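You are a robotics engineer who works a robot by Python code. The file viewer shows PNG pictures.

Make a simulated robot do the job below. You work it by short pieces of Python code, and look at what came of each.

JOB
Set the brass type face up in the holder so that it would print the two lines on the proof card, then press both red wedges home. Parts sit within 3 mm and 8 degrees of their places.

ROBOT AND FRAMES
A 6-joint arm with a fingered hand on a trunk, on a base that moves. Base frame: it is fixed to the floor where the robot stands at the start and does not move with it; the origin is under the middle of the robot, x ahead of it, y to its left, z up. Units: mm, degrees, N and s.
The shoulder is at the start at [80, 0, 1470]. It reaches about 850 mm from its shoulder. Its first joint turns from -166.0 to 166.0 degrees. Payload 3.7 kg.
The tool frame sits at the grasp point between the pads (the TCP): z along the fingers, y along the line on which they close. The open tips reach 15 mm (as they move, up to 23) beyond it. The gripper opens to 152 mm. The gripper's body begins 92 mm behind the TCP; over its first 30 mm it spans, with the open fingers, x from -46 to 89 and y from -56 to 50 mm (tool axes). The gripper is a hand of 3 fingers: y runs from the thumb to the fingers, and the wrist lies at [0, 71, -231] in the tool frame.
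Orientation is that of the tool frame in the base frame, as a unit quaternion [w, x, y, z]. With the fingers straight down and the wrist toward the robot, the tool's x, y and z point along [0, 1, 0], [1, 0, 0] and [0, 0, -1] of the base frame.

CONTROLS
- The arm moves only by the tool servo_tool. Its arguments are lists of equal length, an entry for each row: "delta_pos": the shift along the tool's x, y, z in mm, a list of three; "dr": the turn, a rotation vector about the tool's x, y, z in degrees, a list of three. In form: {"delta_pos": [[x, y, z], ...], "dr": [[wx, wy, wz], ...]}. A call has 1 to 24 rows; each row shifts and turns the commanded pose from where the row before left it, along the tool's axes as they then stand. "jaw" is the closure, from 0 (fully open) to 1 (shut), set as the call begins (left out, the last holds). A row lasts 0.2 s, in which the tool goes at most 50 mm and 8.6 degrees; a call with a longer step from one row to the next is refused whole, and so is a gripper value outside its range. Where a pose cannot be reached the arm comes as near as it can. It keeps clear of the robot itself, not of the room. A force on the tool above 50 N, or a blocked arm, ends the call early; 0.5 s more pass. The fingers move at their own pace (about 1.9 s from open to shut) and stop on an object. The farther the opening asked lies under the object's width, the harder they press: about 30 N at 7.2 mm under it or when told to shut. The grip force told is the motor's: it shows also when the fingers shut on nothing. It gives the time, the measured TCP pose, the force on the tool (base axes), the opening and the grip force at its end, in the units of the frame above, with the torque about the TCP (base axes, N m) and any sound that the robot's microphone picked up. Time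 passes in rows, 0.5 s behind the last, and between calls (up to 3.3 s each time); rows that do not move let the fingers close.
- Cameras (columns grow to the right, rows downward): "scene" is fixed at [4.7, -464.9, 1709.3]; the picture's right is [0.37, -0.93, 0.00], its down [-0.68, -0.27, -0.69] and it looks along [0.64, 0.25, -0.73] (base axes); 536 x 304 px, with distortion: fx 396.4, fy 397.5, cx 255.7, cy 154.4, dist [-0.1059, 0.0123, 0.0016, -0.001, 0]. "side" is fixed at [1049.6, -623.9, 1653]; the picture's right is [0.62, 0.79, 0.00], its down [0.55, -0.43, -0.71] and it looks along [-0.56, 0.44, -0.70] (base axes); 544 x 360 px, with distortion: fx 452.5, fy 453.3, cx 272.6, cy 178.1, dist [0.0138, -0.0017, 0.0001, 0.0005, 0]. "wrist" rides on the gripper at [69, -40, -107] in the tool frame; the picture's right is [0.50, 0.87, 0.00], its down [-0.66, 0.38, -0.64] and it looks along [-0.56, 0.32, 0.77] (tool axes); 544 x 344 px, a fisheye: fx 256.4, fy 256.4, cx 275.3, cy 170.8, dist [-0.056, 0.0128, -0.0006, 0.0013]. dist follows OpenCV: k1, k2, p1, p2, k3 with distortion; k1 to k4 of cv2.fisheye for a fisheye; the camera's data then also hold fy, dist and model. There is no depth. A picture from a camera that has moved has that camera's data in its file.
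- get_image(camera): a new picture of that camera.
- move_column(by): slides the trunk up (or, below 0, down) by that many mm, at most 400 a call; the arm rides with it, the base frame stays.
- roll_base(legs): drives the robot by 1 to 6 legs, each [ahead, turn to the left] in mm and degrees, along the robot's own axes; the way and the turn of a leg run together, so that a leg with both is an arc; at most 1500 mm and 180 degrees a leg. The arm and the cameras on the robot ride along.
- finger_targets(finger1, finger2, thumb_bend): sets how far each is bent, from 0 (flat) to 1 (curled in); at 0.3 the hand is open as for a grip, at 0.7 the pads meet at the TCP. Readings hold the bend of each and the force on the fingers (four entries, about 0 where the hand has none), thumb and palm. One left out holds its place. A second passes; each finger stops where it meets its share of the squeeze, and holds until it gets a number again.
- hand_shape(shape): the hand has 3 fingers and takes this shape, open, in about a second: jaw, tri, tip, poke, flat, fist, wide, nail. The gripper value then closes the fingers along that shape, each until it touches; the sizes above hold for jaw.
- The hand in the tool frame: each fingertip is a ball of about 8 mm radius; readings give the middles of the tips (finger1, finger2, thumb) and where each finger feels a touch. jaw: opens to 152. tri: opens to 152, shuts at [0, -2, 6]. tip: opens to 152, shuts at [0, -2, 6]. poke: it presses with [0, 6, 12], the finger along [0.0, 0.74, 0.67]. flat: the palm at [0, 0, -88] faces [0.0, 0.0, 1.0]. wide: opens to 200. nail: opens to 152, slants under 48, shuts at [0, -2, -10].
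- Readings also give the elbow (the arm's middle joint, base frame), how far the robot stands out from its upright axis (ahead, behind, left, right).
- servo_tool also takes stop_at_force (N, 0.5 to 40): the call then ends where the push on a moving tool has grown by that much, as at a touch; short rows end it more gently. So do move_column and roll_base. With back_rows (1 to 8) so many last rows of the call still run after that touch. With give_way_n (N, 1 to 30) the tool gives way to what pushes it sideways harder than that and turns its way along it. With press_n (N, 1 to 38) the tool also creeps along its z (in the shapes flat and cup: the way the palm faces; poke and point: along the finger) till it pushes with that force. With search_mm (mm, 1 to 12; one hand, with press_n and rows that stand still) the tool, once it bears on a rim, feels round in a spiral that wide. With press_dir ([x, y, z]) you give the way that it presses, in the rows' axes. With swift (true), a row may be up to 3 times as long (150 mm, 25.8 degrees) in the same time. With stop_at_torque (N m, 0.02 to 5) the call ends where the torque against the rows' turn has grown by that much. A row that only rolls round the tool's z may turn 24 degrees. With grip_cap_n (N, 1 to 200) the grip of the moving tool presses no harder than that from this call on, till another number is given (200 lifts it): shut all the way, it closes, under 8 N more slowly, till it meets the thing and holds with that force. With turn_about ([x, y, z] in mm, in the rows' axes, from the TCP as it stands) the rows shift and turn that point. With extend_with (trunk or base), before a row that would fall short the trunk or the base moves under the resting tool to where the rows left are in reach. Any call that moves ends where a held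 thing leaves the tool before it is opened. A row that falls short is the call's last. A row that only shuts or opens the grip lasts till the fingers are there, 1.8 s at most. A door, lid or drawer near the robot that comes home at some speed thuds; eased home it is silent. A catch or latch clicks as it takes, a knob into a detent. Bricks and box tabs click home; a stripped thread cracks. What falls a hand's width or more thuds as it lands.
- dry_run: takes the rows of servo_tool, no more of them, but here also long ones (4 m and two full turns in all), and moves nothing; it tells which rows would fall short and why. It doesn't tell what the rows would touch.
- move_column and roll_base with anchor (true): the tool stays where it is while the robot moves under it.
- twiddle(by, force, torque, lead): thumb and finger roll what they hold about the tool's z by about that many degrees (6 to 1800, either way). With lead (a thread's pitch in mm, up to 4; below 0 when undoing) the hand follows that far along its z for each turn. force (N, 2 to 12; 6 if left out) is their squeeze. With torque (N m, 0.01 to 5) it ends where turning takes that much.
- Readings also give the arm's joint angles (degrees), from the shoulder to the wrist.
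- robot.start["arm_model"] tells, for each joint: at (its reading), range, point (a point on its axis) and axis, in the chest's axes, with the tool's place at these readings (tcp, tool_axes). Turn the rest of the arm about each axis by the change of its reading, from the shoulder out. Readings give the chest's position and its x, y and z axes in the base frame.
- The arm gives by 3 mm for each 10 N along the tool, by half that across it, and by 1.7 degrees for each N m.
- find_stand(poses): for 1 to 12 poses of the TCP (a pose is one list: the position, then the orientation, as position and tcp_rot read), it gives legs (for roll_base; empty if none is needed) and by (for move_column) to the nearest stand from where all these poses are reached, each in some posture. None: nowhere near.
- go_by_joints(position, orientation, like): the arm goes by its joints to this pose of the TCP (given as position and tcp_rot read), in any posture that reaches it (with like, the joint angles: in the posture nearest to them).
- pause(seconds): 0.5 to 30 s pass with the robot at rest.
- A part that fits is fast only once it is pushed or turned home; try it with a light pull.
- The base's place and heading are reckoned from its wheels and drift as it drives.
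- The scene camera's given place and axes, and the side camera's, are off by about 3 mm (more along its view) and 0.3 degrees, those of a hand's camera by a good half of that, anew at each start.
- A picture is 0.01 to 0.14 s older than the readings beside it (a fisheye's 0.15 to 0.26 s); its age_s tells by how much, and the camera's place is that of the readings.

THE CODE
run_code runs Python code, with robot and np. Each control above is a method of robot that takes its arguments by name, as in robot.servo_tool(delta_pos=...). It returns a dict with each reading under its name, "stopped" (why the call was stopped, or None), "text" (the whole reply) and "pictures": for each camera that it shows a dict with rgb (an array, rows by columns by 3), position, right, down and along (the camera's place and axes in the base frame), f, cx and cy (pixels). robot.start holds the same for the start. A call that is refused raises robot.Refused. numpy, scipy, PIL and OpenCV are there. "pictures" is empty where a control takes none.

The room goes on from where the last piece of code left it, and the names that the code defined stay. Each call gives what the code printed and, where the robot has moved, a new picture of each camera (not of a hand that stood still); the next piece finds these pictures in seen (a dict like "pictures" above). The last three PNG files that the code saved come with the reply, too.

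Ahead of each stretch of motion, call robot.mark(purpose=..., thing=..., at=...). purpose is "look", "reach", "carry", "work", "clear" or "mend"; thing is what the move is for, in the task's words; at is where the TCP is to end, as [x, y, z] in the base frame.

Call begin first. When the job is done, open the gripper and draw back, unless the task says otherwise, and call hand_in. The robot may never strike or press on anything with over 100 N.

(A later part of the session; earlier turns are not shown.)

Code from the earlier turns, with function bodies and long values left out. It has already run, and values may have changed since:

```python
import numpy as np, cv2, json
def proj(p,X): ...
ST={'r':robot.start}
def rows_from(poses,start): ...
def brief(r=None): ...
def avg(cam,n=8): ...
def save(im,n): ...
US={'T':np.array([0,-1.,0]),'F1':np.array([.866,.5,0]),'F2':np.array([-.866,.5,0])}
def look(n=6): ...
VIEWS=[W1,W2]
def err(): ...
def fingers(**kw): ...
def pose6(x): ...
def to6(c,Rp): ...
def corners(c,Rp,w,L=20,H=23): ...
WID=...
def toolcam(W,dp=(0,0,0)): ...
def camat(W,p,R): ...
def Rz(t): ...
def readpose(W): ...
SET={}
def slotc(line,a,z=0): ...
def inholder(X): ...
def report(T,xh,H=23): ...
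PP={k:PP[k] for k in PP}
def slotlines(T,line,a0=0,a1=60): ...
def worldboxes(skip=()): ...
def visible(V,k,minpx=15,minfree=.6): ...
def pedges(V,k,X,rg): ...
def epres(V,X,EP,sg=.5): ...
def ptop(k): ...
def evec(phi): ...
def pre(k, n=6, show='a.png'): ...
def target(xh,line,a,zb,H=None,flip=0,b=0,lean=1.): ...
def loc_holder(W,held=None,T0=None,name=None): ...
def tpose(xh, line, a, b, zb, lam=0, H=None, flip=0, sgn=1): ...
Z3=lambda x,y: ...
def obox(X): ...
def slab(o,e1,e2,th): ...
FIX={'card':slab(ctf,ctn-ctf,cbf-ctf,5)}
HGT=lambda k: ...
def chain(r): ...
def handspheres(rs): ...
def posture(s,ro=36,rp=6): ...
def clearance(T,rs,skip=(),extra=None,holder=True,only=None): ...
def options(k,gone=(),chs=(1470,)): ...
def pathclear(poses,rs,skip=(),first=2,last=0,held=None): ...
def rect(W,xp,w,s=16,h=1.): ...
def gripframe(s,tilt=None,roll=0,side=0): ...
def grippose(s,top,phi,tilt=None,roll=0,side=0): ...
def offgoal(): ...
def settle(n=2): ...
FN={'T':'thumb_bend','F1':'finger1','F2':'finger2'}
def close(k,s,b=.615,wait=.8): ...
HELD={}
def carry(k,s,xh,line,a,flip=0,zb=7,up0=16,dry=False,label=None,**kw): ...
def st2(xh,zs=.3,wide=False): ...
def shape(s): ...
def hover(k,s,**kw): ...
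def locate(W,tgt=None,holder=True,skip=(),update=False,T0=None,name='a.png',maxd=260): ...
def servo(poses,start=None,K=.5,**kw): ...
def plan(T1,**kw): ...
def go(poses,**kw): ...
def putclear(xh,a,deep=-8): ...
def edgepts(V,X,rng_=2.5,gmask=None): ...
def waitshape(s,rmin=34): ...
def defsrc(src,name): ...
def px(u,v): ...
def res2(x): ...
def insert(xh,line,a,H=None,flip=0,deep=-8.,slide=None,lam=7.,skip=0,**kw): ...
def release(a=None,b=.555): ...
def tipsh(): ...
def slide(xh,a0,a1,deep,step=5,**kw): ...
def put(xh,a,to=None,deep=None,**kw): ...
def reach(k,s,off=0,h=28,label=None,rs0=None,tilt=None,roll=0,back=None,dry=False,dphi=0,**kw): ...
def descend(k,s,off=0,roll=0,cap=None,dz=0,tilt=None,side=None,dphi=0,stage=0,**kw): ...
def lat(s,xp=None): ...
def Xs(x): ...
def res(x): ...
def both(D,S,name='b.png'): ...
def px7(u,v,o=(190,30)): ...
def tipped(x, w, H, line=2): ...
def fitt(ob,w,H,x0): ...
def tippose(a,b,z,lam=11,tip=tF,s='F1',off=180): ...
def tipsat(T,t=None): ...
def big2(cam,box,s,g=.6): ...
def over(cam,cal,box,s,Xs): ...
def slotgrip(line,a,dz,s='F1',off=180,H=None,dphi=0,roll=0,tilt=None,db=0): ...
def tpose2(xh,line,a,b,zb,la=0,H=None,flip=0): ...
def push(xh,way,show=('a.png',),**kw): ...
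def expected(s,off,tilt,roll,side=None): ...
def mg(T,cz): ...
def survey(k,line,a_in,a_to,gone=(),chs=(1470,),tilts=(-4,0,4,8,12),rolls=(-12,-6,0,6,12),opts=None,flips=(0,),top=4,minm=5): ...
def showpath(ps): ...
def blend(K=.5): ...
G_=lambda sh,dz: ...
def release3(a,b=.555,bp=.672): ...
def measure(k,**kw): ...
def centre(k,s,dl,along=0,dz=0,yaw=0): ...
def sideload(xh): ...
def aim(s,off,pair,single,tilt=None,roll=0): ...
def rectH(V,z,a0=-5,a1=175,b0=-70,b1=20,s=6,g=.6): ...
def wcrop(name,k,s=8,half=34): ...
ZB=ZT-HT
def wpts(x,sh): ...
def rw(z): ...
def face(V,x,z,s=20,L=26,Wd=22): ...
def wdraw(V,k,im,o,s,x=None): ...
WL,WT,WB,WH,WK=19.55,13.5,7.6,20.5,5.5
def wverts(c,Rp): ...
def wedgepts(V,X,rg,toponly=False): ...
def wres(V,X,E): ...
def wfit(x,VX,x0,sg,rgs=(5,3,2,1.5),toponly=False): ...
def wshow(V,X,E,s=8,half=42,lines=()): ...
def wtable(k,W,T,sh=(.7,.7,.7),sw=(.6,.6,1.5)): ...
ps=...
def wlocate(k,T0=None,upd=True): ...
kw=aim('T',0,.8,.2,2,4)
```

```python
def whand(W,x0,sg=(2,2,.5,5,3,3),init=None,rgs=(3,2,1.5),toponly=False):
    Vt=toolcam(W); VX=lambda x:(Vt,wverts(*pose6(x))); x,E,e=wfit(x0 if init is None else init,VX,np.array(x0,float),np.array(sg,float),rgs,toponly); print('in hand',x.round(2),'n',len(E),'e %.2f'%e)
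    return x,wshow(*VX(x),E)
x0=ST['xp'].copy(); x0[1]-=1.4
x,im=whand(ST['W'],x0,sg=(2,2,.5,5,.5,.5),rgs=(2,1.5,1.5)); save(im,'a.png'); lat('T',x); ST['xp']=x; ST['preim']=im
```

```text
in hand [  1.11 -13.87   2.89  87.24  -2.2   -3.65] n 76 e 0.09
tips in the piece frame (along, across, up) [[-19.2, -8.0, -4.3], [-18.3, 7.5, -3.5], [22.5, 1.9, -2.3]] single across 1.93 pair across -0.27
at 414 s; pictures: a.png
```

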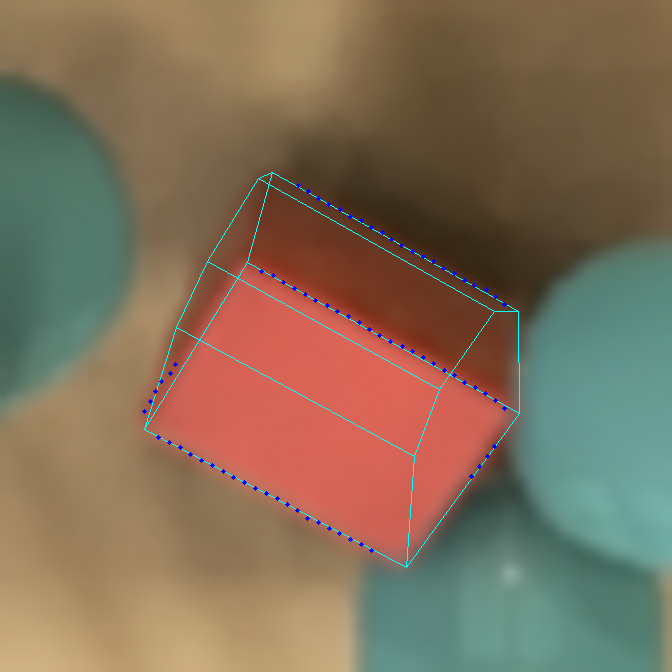

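```python
def wclose(b=.612,s='T'):
    r=fingers(**{FN[s]:b}); r=robot.pause(seconds=1); ST['r']=r
    print('forces',r['finger forces'],'tips',r['fingertips'],'touch',r.get('touch'))
    W=look(8); x0=ST['xp'].copy(); x0[:2]-=US[s][:2]*1.6
    x,im=whand(W,x0,sg=(1.5,1.5,.4,4,2,2),rgs=(4,3,2,1.5)); save(np.hstack([ST['preim'],im]),'a.png'); lat(s,x); return x
xh=wclose()
```

```text
forces [4.2, 2.2, 0.1, 0.0, 5.9, 0.1] tips [[7.9, 5.9, 6.9], [-8.0, 3.3, 6.2], [0.1, -28.0, 7.0]] touch [[6.0, -1.3, 6.8], [-6.2, -1.7, 7.0], [0.1, -21.5, 7.2]]
in hand [  0.65 -12.65   2.8   86.94  -2.    -3.22] n 58 e 0.08
tips in the piece frame (along, across, up) [[-18.0, -8.5, -4.3], [-16.2, 7.6, -4.4], [15.5, 1.2, -3.7]] single across 1.15 pair across -0.45
at 416 s; pictures: scene, wrist, side, a.png
```

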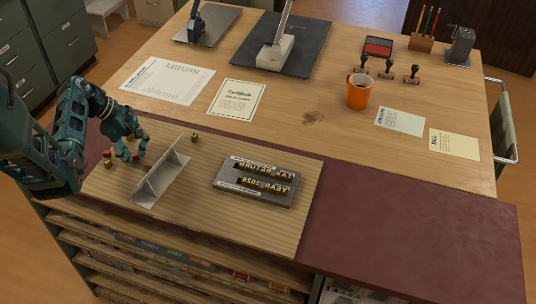

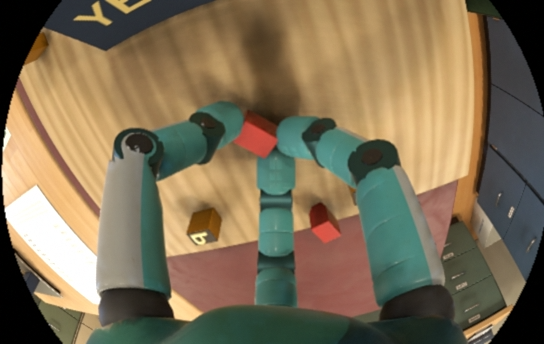

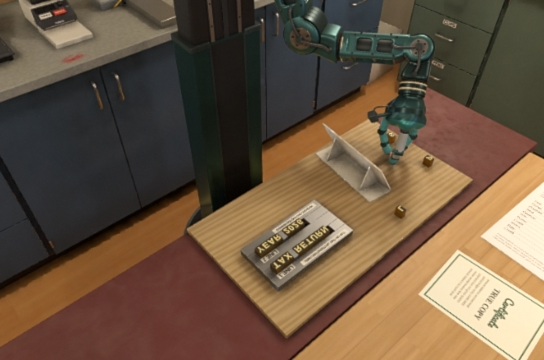

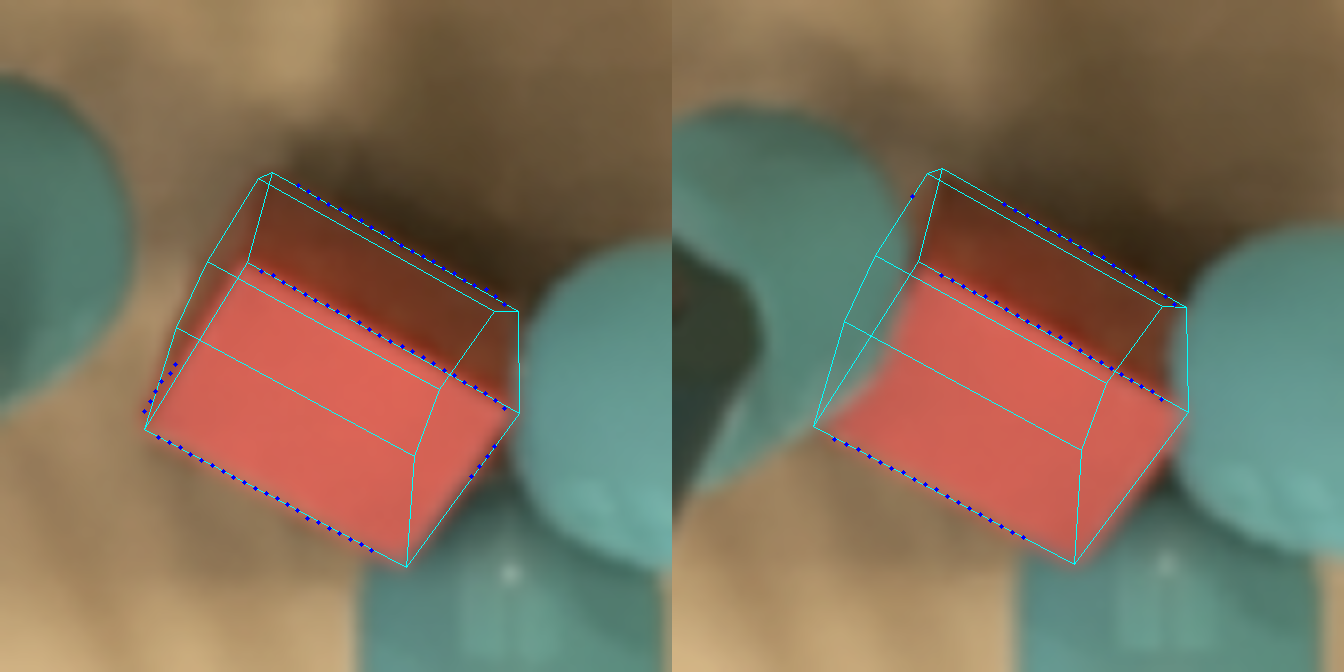

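```python
xh[1]+=.25
def wstate(xh,sg=(1,.5,.4,3,1.5,2.5),toponly=False,n=8):
    W=look(n); x,_=whand(W,xh,sg=sg,toponly=toponly); X=wverts(*pose6(x)); T=loc_holder(W,corners(*pose6(x),13.8,19.7,20.5)); ST['T']=T; err()
    Xh=inholder(T[0]+X@T[1].T); print('top',Xh[:4].mean(0).round(1),'foot',Xh[8:].round(1).tolist()); report(T,x,WH); tipsh(); a=Xh[:,0].mean()
    Vt=toolcam(W); save(wshow(Vt,X,wedgepts(Vt,X,1.5,toponly),half=48,lines=slotlines(T,HELD['line'],a-25,a+25)),'a.png'); return x
def wcarry(k,xh,line,a,flip=0,zb=10,dry=False,**kw):
    T1=tpose(xh,line,a,.6,zb,2.5,WH,flip); pp=PP.pop(k); ps=plan(T1,up0=16,up1=16,**kw); c=pathclear(ps,posture('T',29),first=3); lo=(99,)
    for i,T in enumerate(ps[2:]):
        X=T[0]+wverts(*pose6(xh))@T[1].T
        for kk,Bc in {**worldboxes(),**FIX}.items():
            c_,E,h_=obox(Bc); dd=np.abs((X-c_)@E.T)-h_; lo=min(lo,(round(np.linalg.norm(np.maximum(dd,0),axis=1).min(),1),kk,i+2))
    print('held clearance',lo)
    if dry or c<4:
        PP[k]=pp; showpath(ps); dp,dr=rows_from(ps,blend(.5)); print(robot.dry_run(delta_pos=dp,dr=dr)['text'][:200]); return xh
    HELD.update(k=k,s='T',tpl=None,flip=flip,line=line,pp=pp)
    robot.mark(purpose='carry',thing='red wedge',at=(T1[0]-[0,0,zb+6]).round(1).tolist())
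    r=go(ps); print('forces',r['finger forces'],'tips',r['fingertips'],r['stopped']); return wstate(xh)
WID['N']=14.3; SET['N']=(1,138.7)
_=wcarry('w2',xh,1,154.5,zb=16,dry=True,zs=972,via=[[680,130,985],[750,50,985],[740,-70,985]],lean=28)
```

```text
rows 22 q min [ -32.   14.    0.   61.  -46. -111. -106.] max [ 24.  36.   0.  91.  38. -63. 147.] ik err 0.0 max tilt 33 end [ 24.  14.   0.  89.  20. -63. 147.]
path clearance [((11.5, 'N', 'F10'), 22)]
held clearance (np.float64(6.0), 'N', 21)
[571. 135. 921.] [-0.03 -0.08 -1.  ] [ -32.   15.    0.   83.  -42.  -91. -106.]
[575. 134. 948.] [-0.01 -0.07 -1.  ] [ -32.   17.    0.   85.  -44. -100. -102.]
[595. 133. 970.] [ 0.04 -0.05 -1.  ] [ -30.   21.    0.   83.  -46. -108.  -90.]
[625. 128. 980.] [ 0.18 -0.02 -0.98] [ -29.   23.    0.   82.  -45. -110.  -75.]
[653. 121. 983.] [ 0.32  0.   -0.95] [ -26.   24.    0.   81.  -42. -111.  -60.]
[678. 112. 984.] [ 0.42  0.02 -0.91] [ -23.   25.    0.   79.  -36. -111.  -44.]
[698. 100. 984.] [ 0.49  0.02 -0.87] [ -19.   27.    0.   77.  -28. -111.  -30.]
[713.  86. 985.] [ 0.53  0.02 -0.85] [ -15.   28.    0.   76.  -18. -111.  -16.]
[725.  70. 985.] [ 0.54  0.01 -0.84] [ -11.   30.    0.   73.   -8. -111.   -4.]
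[733.  54. 985.] [ 0.52 -0.01 -0.86] [  -6.   32.    0.   70.    2. -111.    9.]
[739.  36. 985.] [ 0.47 -0.03 -0.88] [  -2.   34.    0.   66.   12. -110.   22.]
[741.  17. 985.] [ 0.43 -0.04 -0.9 ] [   2.   36.    0.   63.   20. -107.   34.]
[741.  -2. 985.] [ 0.37 -0.06 -0.93] [   5.   36.    0.   62.   28. -104.   47.]
[738. -22. 985.] [ 0.3  -0.07 -0.95] [   8.   36.    0.   61.   33. -100.   60.]
[732. -42. 984.] [ 0.22 -0.07 -0.97] [ 11.  36.   0.  61.  37. -96.  74.]
[722. -62. 984.] [ 0.14 -0.07 -0.99] [ 14.  35.   0.  64.  38. -92.  88.]
[709. -82. 983.] [ 0.08 -0.06 -1.  ] [ 16.  32.   0.  69.  37. -88. 102.]
[ 693. -102.  981.] [ 0.07 -0.05 -1.  ] [ 18.  27.   0.  77.  34. -82. 115.]
[ 674. -123.  979.] [ 0.08 -0.05 -1.  ] [ 20.  21.   0.  85.  29. -76. 129.]
[ 655. -142.  975.] [ 0.08 -0.05 -1.  ] [ 22.  17.   0.  91.  22. -70. 143.]
[ 638. -157.  955.] [ 0.08 -0.05 -1.  ] [ 24.  14.   0.  91.  20. -64. 147.]
[ 638. -157.  947.] [ 0.08 -0.05 -1.  ] [ 24.  14.   0.  89.  20. -63. 147.]
[ 638. -157.  947.] [ 0.08 -0.05 -1.  ] [ 24.  14.   0.  89.  20. -63. 147.]
[ 638. -157.  947.] [ 0.08 -0.05 -1.  ] [ 24.  14.   0.  89.  20. -63. 147.]
every row is in reach
fingertips at the last pose, as now bent (base frame): [[635.0, -166.0, 940.0], [634.0, -150.0, 940.0], [667.0, -154.0, 942.0]]
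at 416 s; pictures: scene, wrist, side
```

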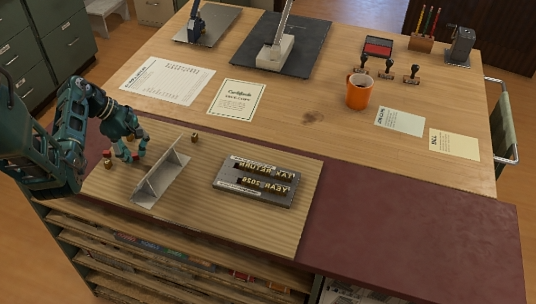

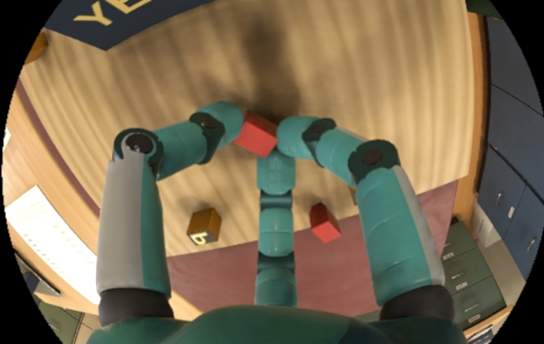

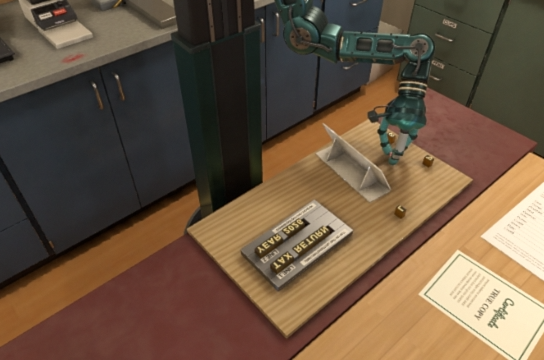

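```python
xh=wcarry('w2',xh,1,154.5,zb=15,zs=972,via=[[680,130,985],[750,50,985],[740,-70,985]],lean=28)
```

```text
rows 22 q min [ -32.   14.    0.   61.  -46. -111. -106.] max [ 24.  36.   0.  91.  38. -63. 147.] ik err 0.0 max tilt 33 end [ 24.  14.   0.  89.  20. -63. 146.]
path clearance [((10.6, 'N', 'F10'), 22)]
held clearance (np.float64(5.5), 'N', 21)
forces [4.1, 2.0, 0.1, 0.1, 5.4, 0.0] tips [[7.9, 5.9, 6.9], [-8.3, 4.5, 5.5], [0.1, -28.0, 7.0]] None
in hand [  0.68 -12.26   3.08  86.92  -2.34  -2.69] n 61 e 0.14
loc 186 med px 0.21 shift [-0.7   0.74  0.61  0.04 -0.04  0.12]
tool [ 638.31 -155.17  946.1 ] yaw -173.77 off cmd [ 0.03  1.76 -0.19] [ 0.03 -0.08  0.36]
top [156.3  -0.3  35. ] foot [[159.9, 10.4, 14.9], [152.3, 10.4, 15.0], [152.2, -9.3, 14.2], [159.8, -9.4, 14.1]]
top a,b,z [156.27  -0.29  35.02] bottom [156.09   0.53  14.53] heading 0.3 lean a 0.5 b -2.3
tips [[147.8, -17.6, 30.2], [164.1, -17.3, 30.7], [157.6, 15.7, 32.3]]
at 422 s; pictures: scene, wrist, side, a.png
```

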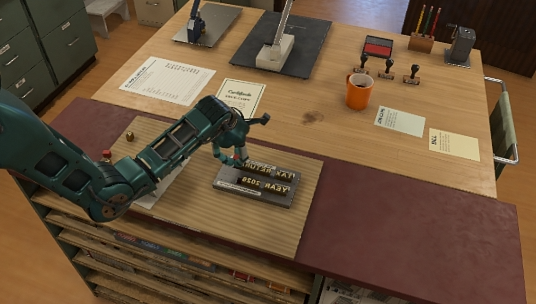

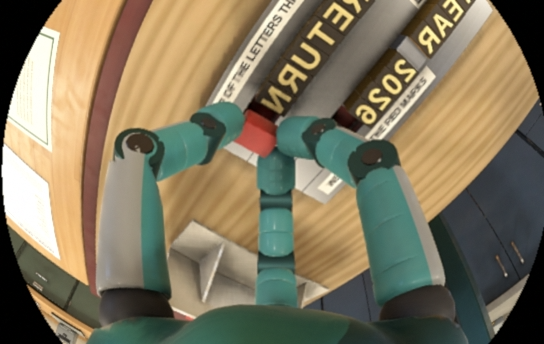

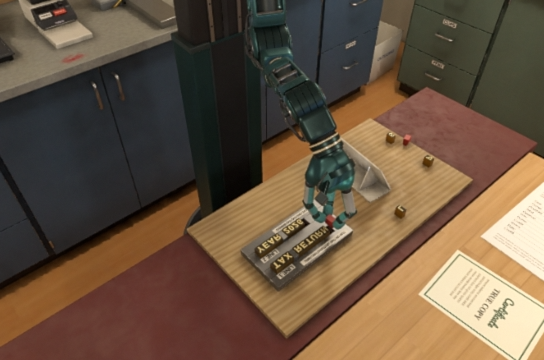

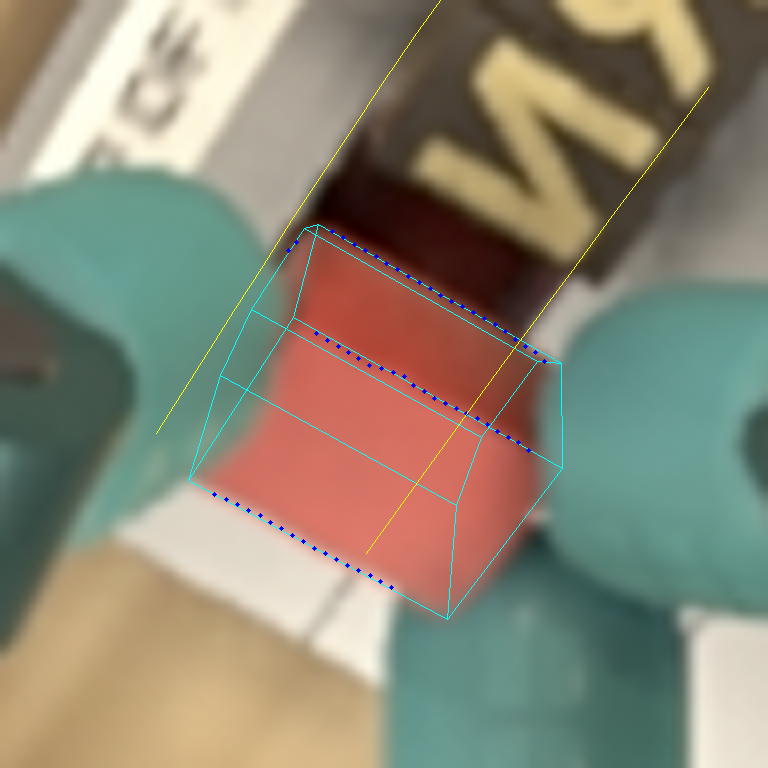

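```python
xh0=xh.copy()
r=insert(xh0,1,154.0,WH,0,-6.3,None,stop_at_force=5); print('F',r['force'],r['finger forces'],r['stopped']); print(r['text'])
xh=wstate(xh0,toponly=True)
```

```text
F [-0.4, 0.0, 2.1] [6.1, 2.2, 0.1, 0.1, 5.7, 0.0] stopped in row 4: the force on the tool changed by as much as was asked; the commanded pose now lies on the row's line, as far along as the tool got
time: 423.3
position: [638.2, -159.1, 935.8]
tcp_rot: [-0.042, 0.739, -0.669, 0.073]
force: [-0.4, 0.0, 2.1]
wrist_torque: [-0.02, 0.01, -0.01]
gripper_width: 17.8
finger_force: 7.0
shape: fingers
bend: [0.7, 0.7, 0.6]
finger forces: [6.1, 2.2, 0.1, 0.1, 5.7, 0.0]
fingertips: [[8.0, 4.2, 5.8], [-8.3, 4.5, 5.5], [0.1, -28.0, 7.0]]
touch: [[6.0, -0.8, 8.7], [-6.4, -1.9, 6.9], [0.5, -22.3, 6.4]]
joint angles: [25.6, 11.1, 0.0, 88.9, 25.3, -57.1, 142.2]
elbow: [291.0, -45.1, 1142.7]
joints allow a turn about the tool's z of: [20.0, -120.0]
trunk travel left (down, up): [-830.0, 10.0]
robot x, y, heading: [123.5, -2.5, 0.1]
stands out: [579.0, 268.0, 304.0, 304.0]
chest position: [123.4, 0.1, 1469.7]
chest axes: [[1.0, 0.0008, 0.0002], [-0.0008, 1.0, 0.0], [-0.0002, 0.0, 1.0]]
stopped in row 4: the force on the tool changed by as much as was asked; the commanded pose now lies on the row's line, as far along as the tool got
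in hand [  0.09 -11.87   2.94  87.52  -2.53  -2.22] n 43 e 0.15
loc 204 med px 0.19 shift [ 0.78  0.63  0.48  0.02 -0.06 -0.03]
tool [ 638.38 -158.09  936.07] yaw -174.10 off cmd [-0.22 -0.7  10.29] [ 0.38 -6.91 -0.02]
top [153.9  -0.7  26. ] foot [[157.6, 11.5, 6.8], [150.0, 11.6, 6.9], [149.8, -8.0, 4.6], [157.4, -8.1, 4.5]]
top a,b,z [153.88  -0.67  26.04] bottom [153.73   1.74   5.68] heading 0.6 lean a 0.4 b -6.7
tips [[145.0, -15.7, 21.1], [161.2, -16.8, 20.5], [154.6, 15.9, 24.6]]
at 423 s; pictures: scene, wrist, side, a.png
```

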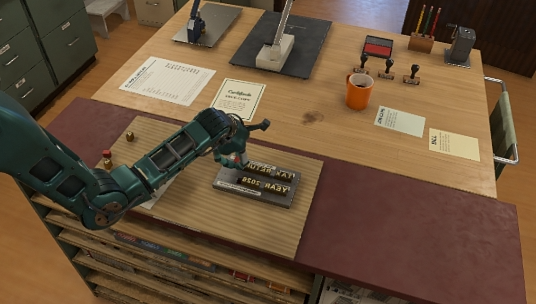

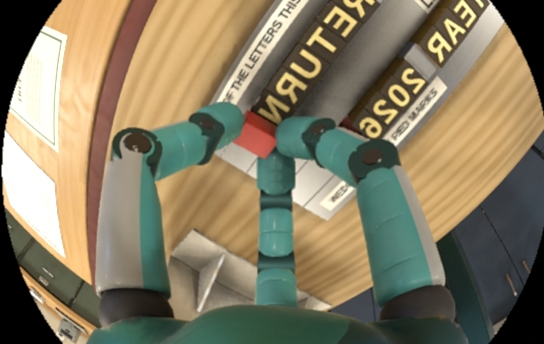

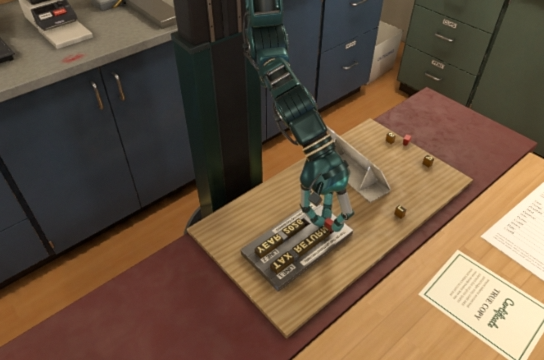

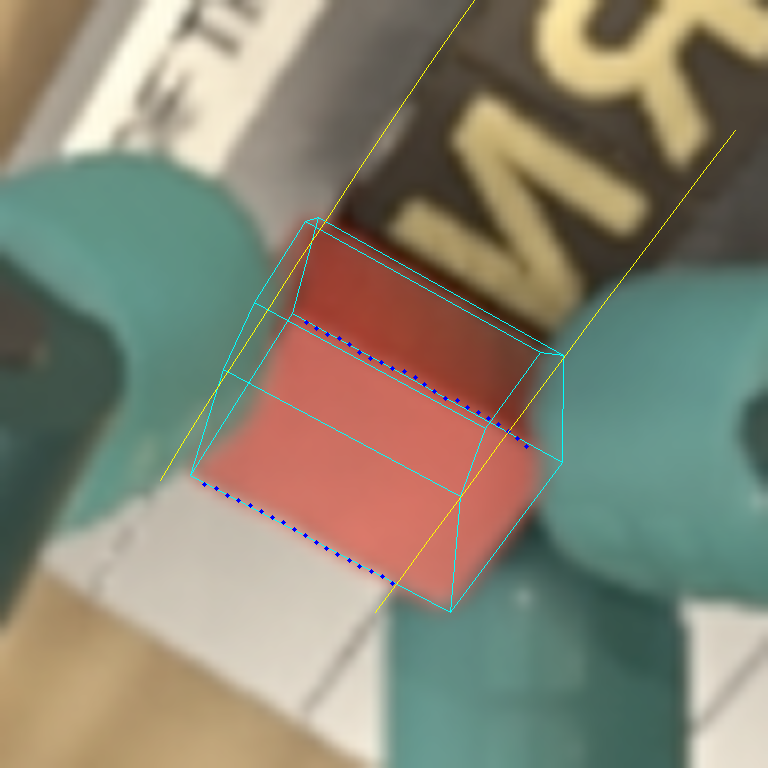

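```python
r=robot.pause(seconds=1.5); ST['r']=r; print({k:r[k] for k in r if k in('force','wrist_torque','finger forces','fingertips','touch','mean force')})
T=ST['T']; print('touch in holder',inholder(T[0]+np.array(r['touch'])@T[1].T).round(1)); tipsh()
W=ST['W']; V=camat(W,*T)
a=np.vstack([rectH(V,12,a0=105,a1=175,b0=-25,b1=20,s=10)])
save(np.hstack([a,cv2.resize(big2(W,[225,85,315,175],8),(450,450))]),'b.png')
D=avg('side',8); S=avg('scene',8)
c=proj(D,slotc(1,154,12)[None])[0].astype(int); c2=proj(S,slotc(1,154,12)[None])[0].astype(int)
save(np.hstack([big2(D,[c[0]-30,c[1]-35,c[0]+30,c[1]+25],11),big2(S,[c2[0]-25,c2[1]-28,c2[0]+25,c2[1]+22],13.2)]),'c.png')
```

```text
{'force': [-0.3, -0.7, 2.0], 'mean force': [-0.03, 0.05, 2.4], 'wrist_torque': [-0.05, -0.02, 0.02], 'finger forces': [6.3, 2.9, 0.0, 0.1, 5.8, 0.0], 'fingertips': [[8.0, 4.2, 5.8], [-7.3, 3.9, 7.3], [0.1, -28.0, 7.0]], 'touch': [[7.0, 0.6, 10.0], [-5.8, -0.8, 6.8], [0.2, -22.3, 7.0]]}
touch in holder [[146.  -11.5  17.4]
 [159.  -11.2  20.2]
 [154.2  10.3  23.7]]
tips [[145.0, -15.7, 21.1], [160.2, -15.8, 18.8], [154.6, 15.9, 24.6]]
at 425 s; pictures: scene, wrist, side, b.png, c.png
```

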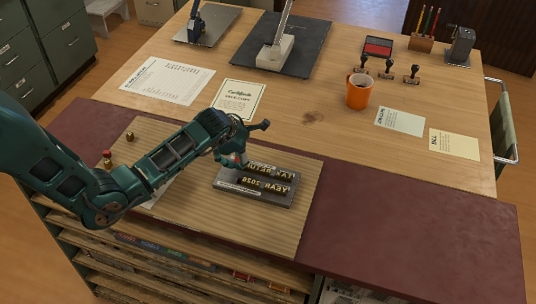

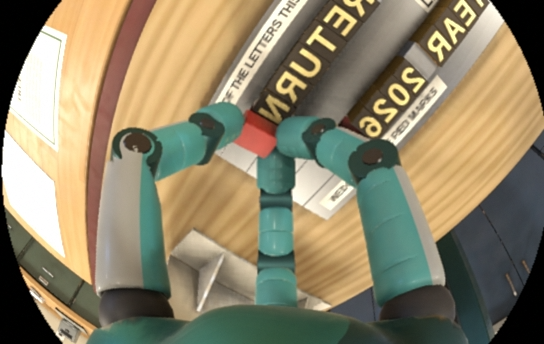

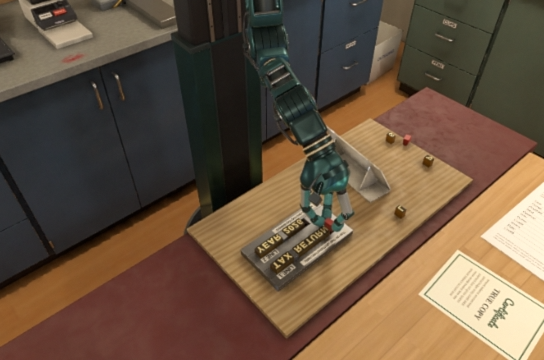

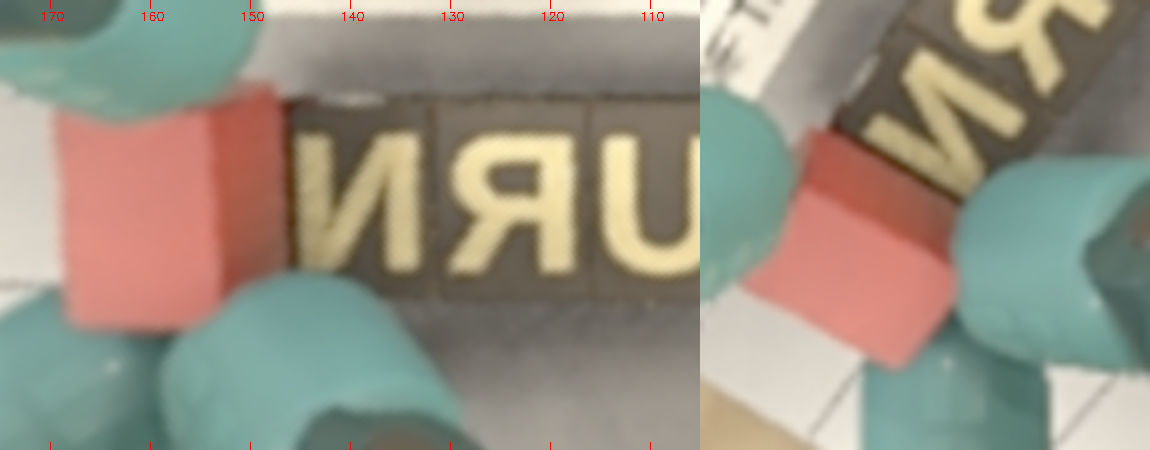

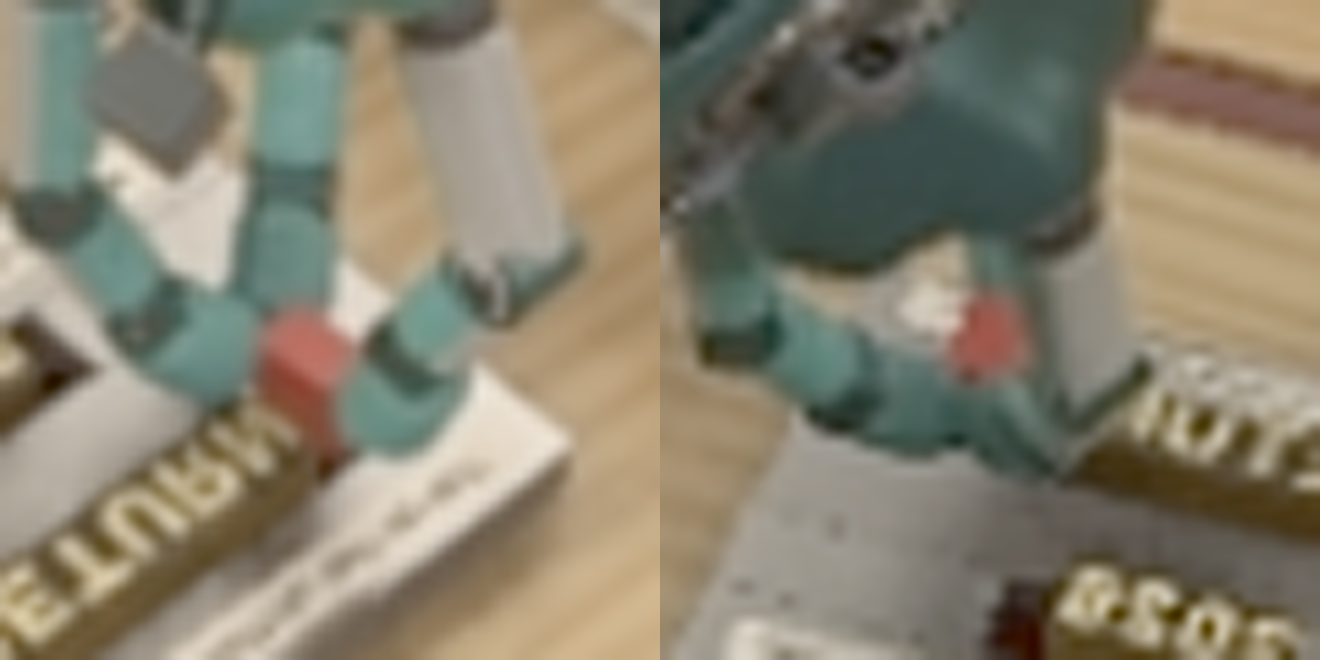

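```python
xx=xh0.copy(); xx[0]=.4; xx[1]=-12.3
path=[(.6,6.3,7),(-.5,5.8,7),(-.5,4.2,7),(-.3,2.6,7),(.2,1.2,7),(.2,-.6,7),(-.6,-1.0,7),(-1.3,-1.6,7),(-1.3,-3.2,4.5),(-.9,-5.0,2),(-.6,-5.8,.5)]
ps=[tpose(xx,1,154.3,b,z,l,WH,0) for b,z,l in path]
r=servo(ps+[ps[-1]]*2,stop_at_force=5); print('F',r['force'],r.get('mean force'),r['finger forces'],r['stopped'],r.get('touch')); print([l for l in r['text'].split('\n') if 'sound' in l or 'hear' in l or 'click' in l])
xh=wstate(xx,toponly=True)
```

```text
F [0.9, 0.3, 1.6] None [2.8, 2.9, 0.1, 0.0, 6.4, 0.0] stopped in row 10: the force on the tool changed by as much as was asked; the commanded pose now lies on the row's line, as far along as the tool got [[6.3, -1.6, 7.1], [-6.4, -0.9, 7.4], [0.3, -21.5, 6.8]]
[]
in hand [  0.26 -11.71   2.93  86.33  -2.69  -2.65] n 47 e 0.13
loc 208 med px 0.22 shift [ 0.31  0.87 -0.31  0.1  -0.04  0.06]
tool [ 635.24 -156.3   930.45] yaw -174.08 off cmd [-2.72  1.09  4.26] [ 0.31 -6.54 -0.  ]
top [155.6  -3.9  20.4] foot [[159.3, 8.4, 1.2], [151.7, 8.3, 1.2], [151.9, -11.3, -1.1], [159.5, -11.2, -1.1]]
top a,b,z [155.63  -3.85  20.44] bottom [155.61  -1.46   0.08] heading -0.6 lean a 0.1 b -6.7
tips [[147.0, -18.6, 13.6], [162.3, -18.7, 13.9], [156.5, 12.9, 19.1]]
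at 427 s; pictures: scene, wrist, side, a.png
```

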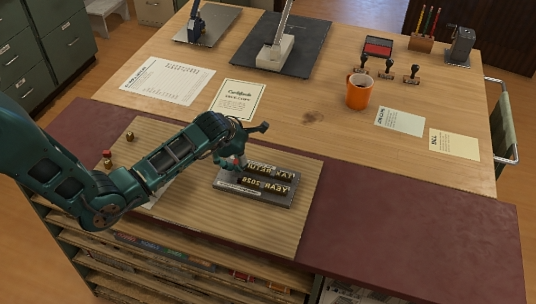

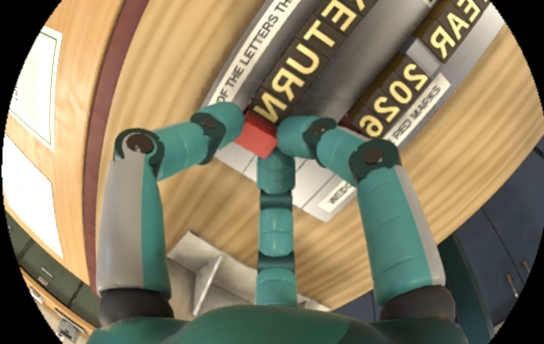

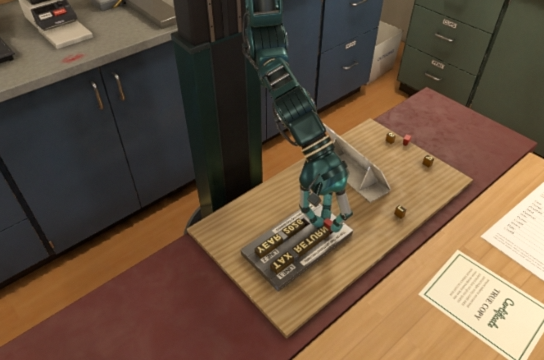

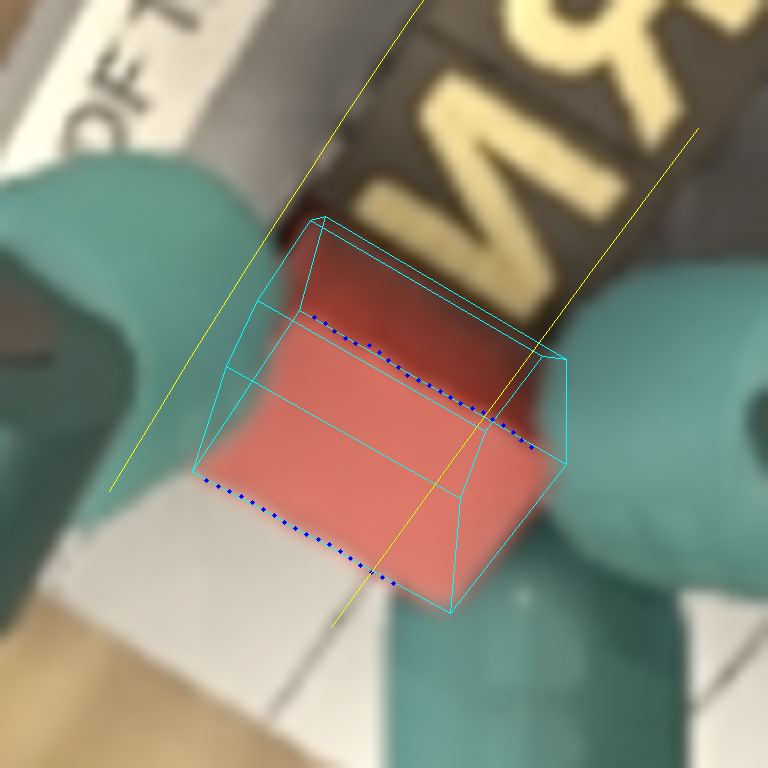

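```python
r=robot.pause(seconds=1.); ST['r']=r; print({k:r[k] for k in r if k in('force','wrist_torque','finger forces','fingertips','touch','mean force')})
T=ST['T']; print('touch in holder',inholder(T[0]+np.array(r['touch'])@T[1].T).round(1))
W=look(12); V=camat(W,*T)
Wh=VIEWS[-4]
save(np.hstack([big2(Wh,[228,95,298,165],11,.6),big2(W,[228,95,298,165],11,.6)]),'a.png')
save(np.vstack([rectH(V,z,a0=125,a1=175,b0=-18,b1=18,s=12) for z in (0,6)]),'b.png'); print(inholder(V['position'][None]))
```

```text
{'force': [0.0, 0.0, 1.2], 'mean force': [0.61, 0.12, 1.63], 'wrist_torque': [0.01, -0.01, 0.0], 'finger forces': [2.9, 3.1, 0.0, 0.1, 6.4, 0.0], 'fingertips': [[7.8, 4.4, 7.6], [-7.4, 3.6, 6.6], [0.1, -28.0, 7.0]], 'touch': [[6.3, -1.0, 7.1], [-7.2, -1.2, 7.0], [-0.4, -21.0, 7.6]]}
touch in holder [[148.8 -13.4  14.9]
 [162.3 -13.9  14.3]
 [156.6   6.   17.3]]
[[ 94.89   8.48 136.29]]
at 428 s; pictures: scene, wrist, side, a.png, b.png
```

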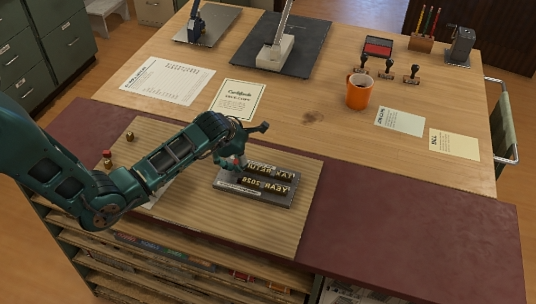

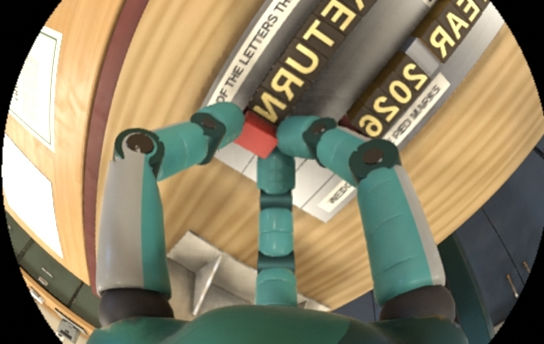

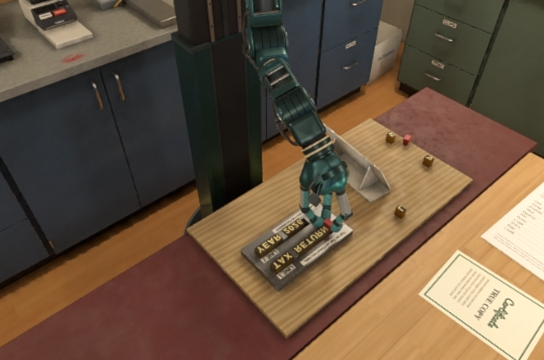

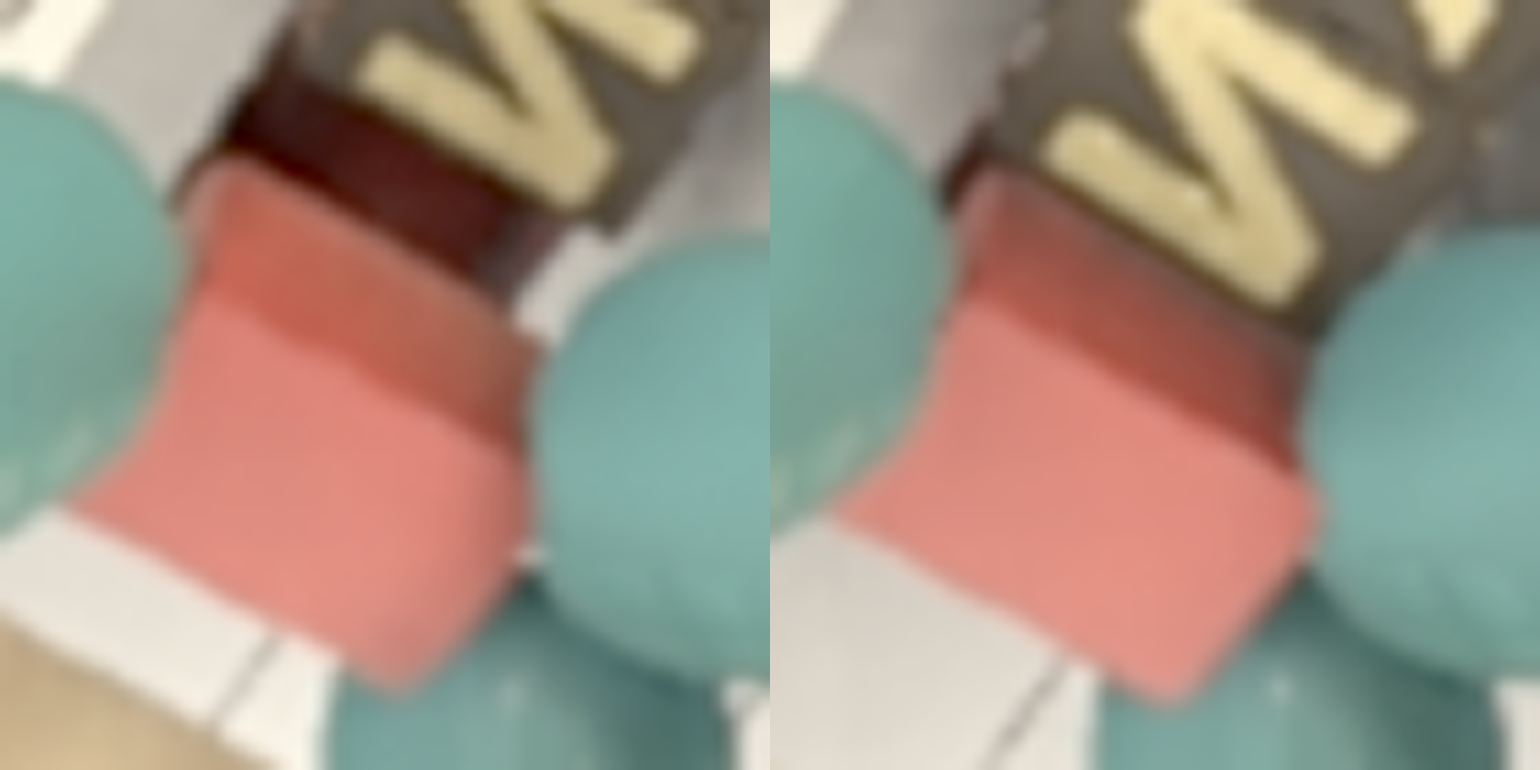

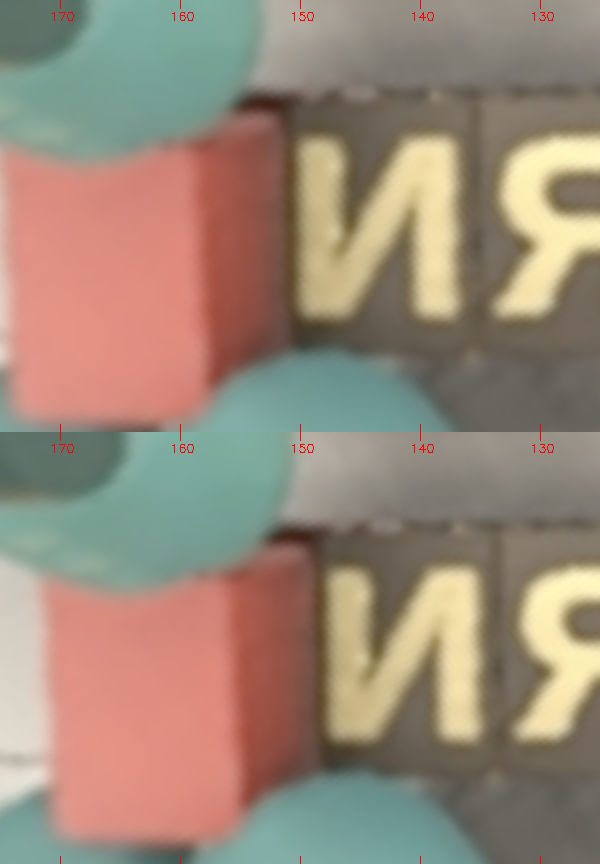

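```python
xx=xh.copy()
path=[(-.7,.6,6.8),(.1,.4,6.8),(.1,-.8,6.8),(0,-2.1,6.3),(-.3,-3.3,5),(-.3,-4.7,3),(-.2,-6.0,1.2),(-.1,-6.6,0)]
ps=[tpose(xx,1,154.5,b,z,l,WH,0) for b,z,l in path]
r=servo(ps+[ps[-1]]*3,stop_at_force=6); print('F',r['force'],r.get('mean force'),r['finger forces'],r['stopped'],r.get('touch')); print([l for l in r['text'].split('\n') if 'sound' in l or 'hear' in l or 'click' in l])
xh=wstate(xx,toponly=True)
V=camat(ST['W'],*ST['T']); save(np.vstack([rectH(V,z,a0=125,a1=175,b0=-18,b1=18,s=12) for z in (0,12)]),'b.png')
```

```text
F [-0.7, -0.6, 2.5] None [3.0, 3.7, 0.0, 0.0, 5.9, 0.0] stopped in row 8: the force on the tool changed by as much as was asked; the commanded pose now lies on the row's line, as far along as the tool got [[5.9, 0.3, 7.2], [-7.5, -1.4, 7.0], [0.4, -22.4, 7.6]]
[]
in hand [ -0.26 -11.73   2.89  83.67  -3.16  -2.51] n 41 e 0.09
loc 208 med px 0.23 shift [-0.59  0.53 -0.33  0.09 -0.04  0.04]
tool [ 638.59 -156.54  929.42] yaw -173.37 off cmd [-0.66  0.83  4.12] [ 0.36 -2.38  0.17]
top [155.9  -0.7  18.5] foot [[159.3, 10.1, -1.6], [151.7, 9.7, -1.6], [152.6, -10.0, -2.3], [160.2, -9.7, -2.3]]
top a,b,z [155.93  -0.65  18.54] bottom [155.96   0.04  -1.95] heading -2.5 lean a -0.1 b -1.9
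tips [[146.6, -15.7, 12.8], [161.9, -16.0, 13.2], [156.5, 15.9, 15.9]]
at 431 s; pictures: scene, wrist, side, a.png, b.png
```

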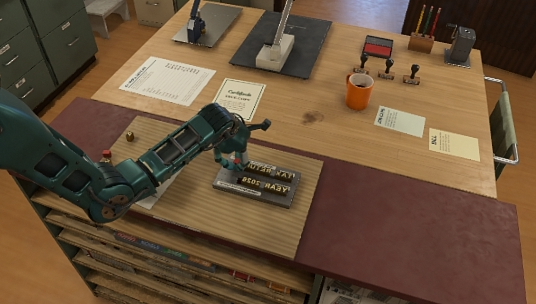

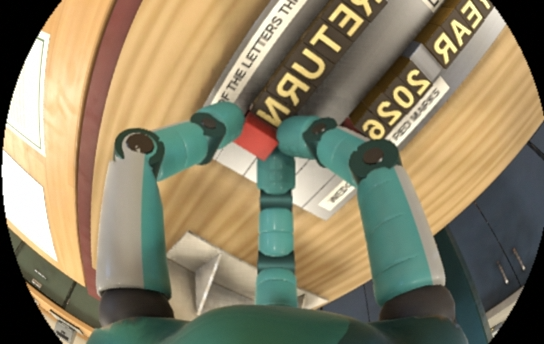

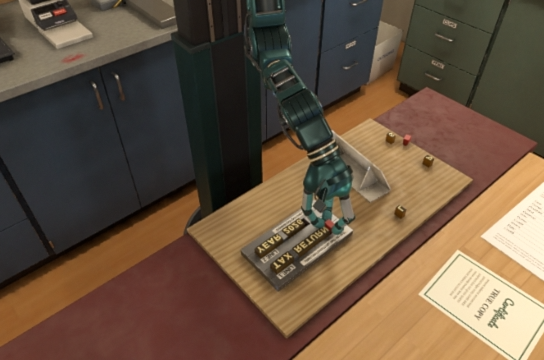

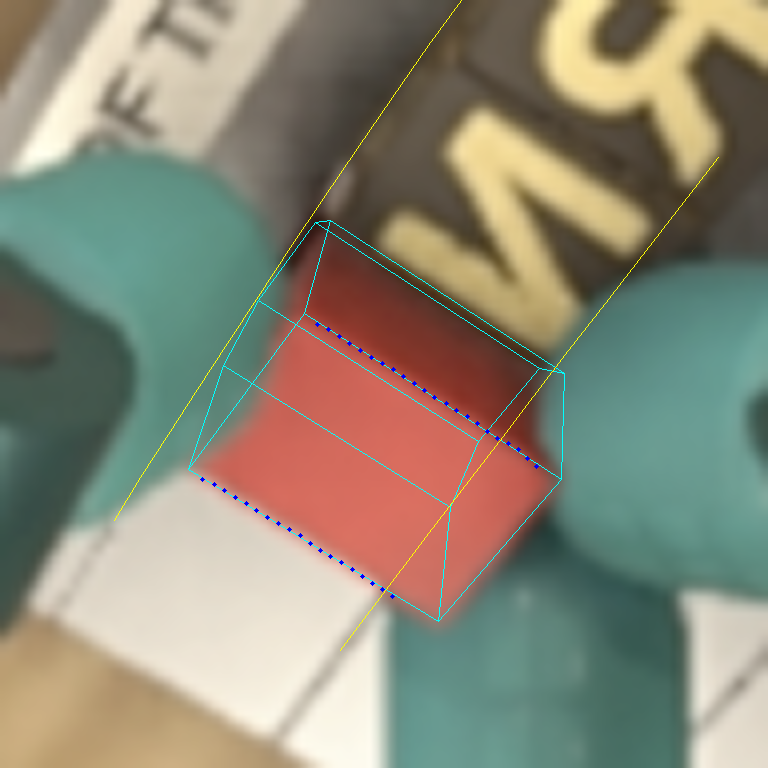

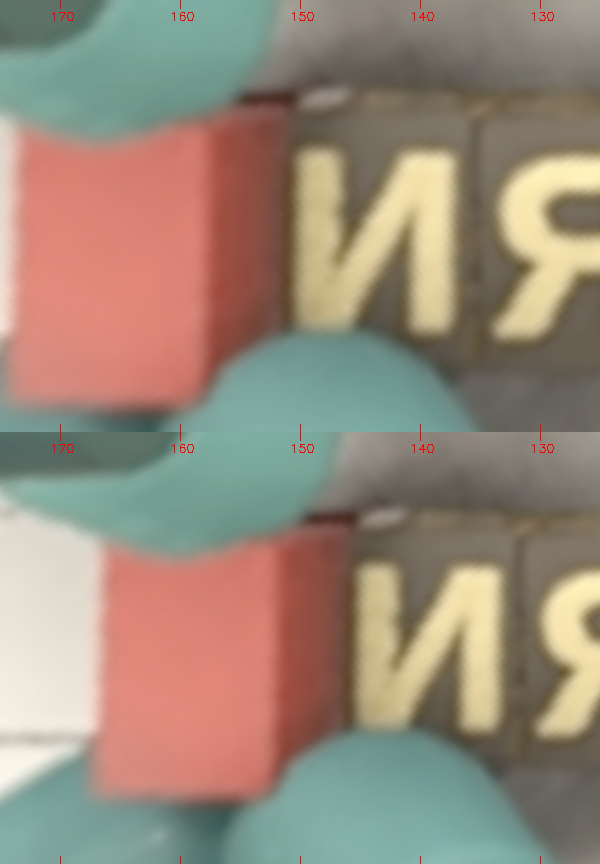

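```python
xx=xh.copy(); xx[3]=85
path=[(155.1,-.1,-1.7,1.8),(154.2,-.1,-2.0,1.5),(153.9,-.1,-3.2,1.2),(153.9,-.1,-4.6,.8),(153.9,-.1,-6.0,.3),(153.9,-.1,-6.6,0)]
ps=[tpose(xx,1,a,b,z,l,WH,0) for a,b,z,l in path]
r=servo(ps+[ps[-1]]*3,stop_at_force=7); print('F',r['force'],r.get('mean force'),r['finger forces'],r['stopped'],r.get('touch')); print([l for l in r['text'].split('\n') if 'sound' in l or 'hear' in l or 'click' in l])
xh=wstate(xx,toponly=True); print('touch in holder',inholder(ST['T'][0]+np.array(r['touch'])@ST['T'][1].T).round(1))
V=camat(ST['W'],*ST['T']); save(np.vstack([rectH(V,z,a0=125,a1=175,b0=-18,b1=18,s=12) for z in (0,12)]),'b.png')
```

```text
F [-1.6, -0.7, 4.2] [-0.94, 0.47, 4.92] [3.8, 2.4, 0.0, 0.0, 3.9, 0.0] None [[7.6, 0.1, 10.1], [-4.7, -1.5, 6.6], [-0.3, -23.2, 5.8]]
[]
in hand [ -1.63 -12.27   2.84  80.73  -3.69  -4.03] n 48 e 0.07
loc 215 med px 0.23 shift [ 0.15  1.67  0.64  0.12 -0.13  0.04]
tool [ 639.1  -158.61  926.89] yaw -172.48 off cmd [-0.24  0.17  1.69] [-0.14 -0.12 -0.3 ]
top [155.4   0.1  15.6] foot [[158.9, 10.0, -4.9], [151.3, 9.4, -5.1], [152.9, -10.2, -4.8], [160.5, -9.6, -4.7]]
top a,b,z [155.43   0.1   15.64] bottom [155.9   -0.1   -4.86] heading -4.5 lean a -1.3 b 0.5
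tips [[143.6, -15.2, 11.4], [159.0, -16.1, 11.0], [154.8, 17.5, 12.2]]
touch in holder [[144.9 -11.    8.1]
 [157.4 -10.6  11.1]
 [154.9  11.3  13.4]]
at 433 s; pictures: scene, wrist, side, a.png, b.png
```

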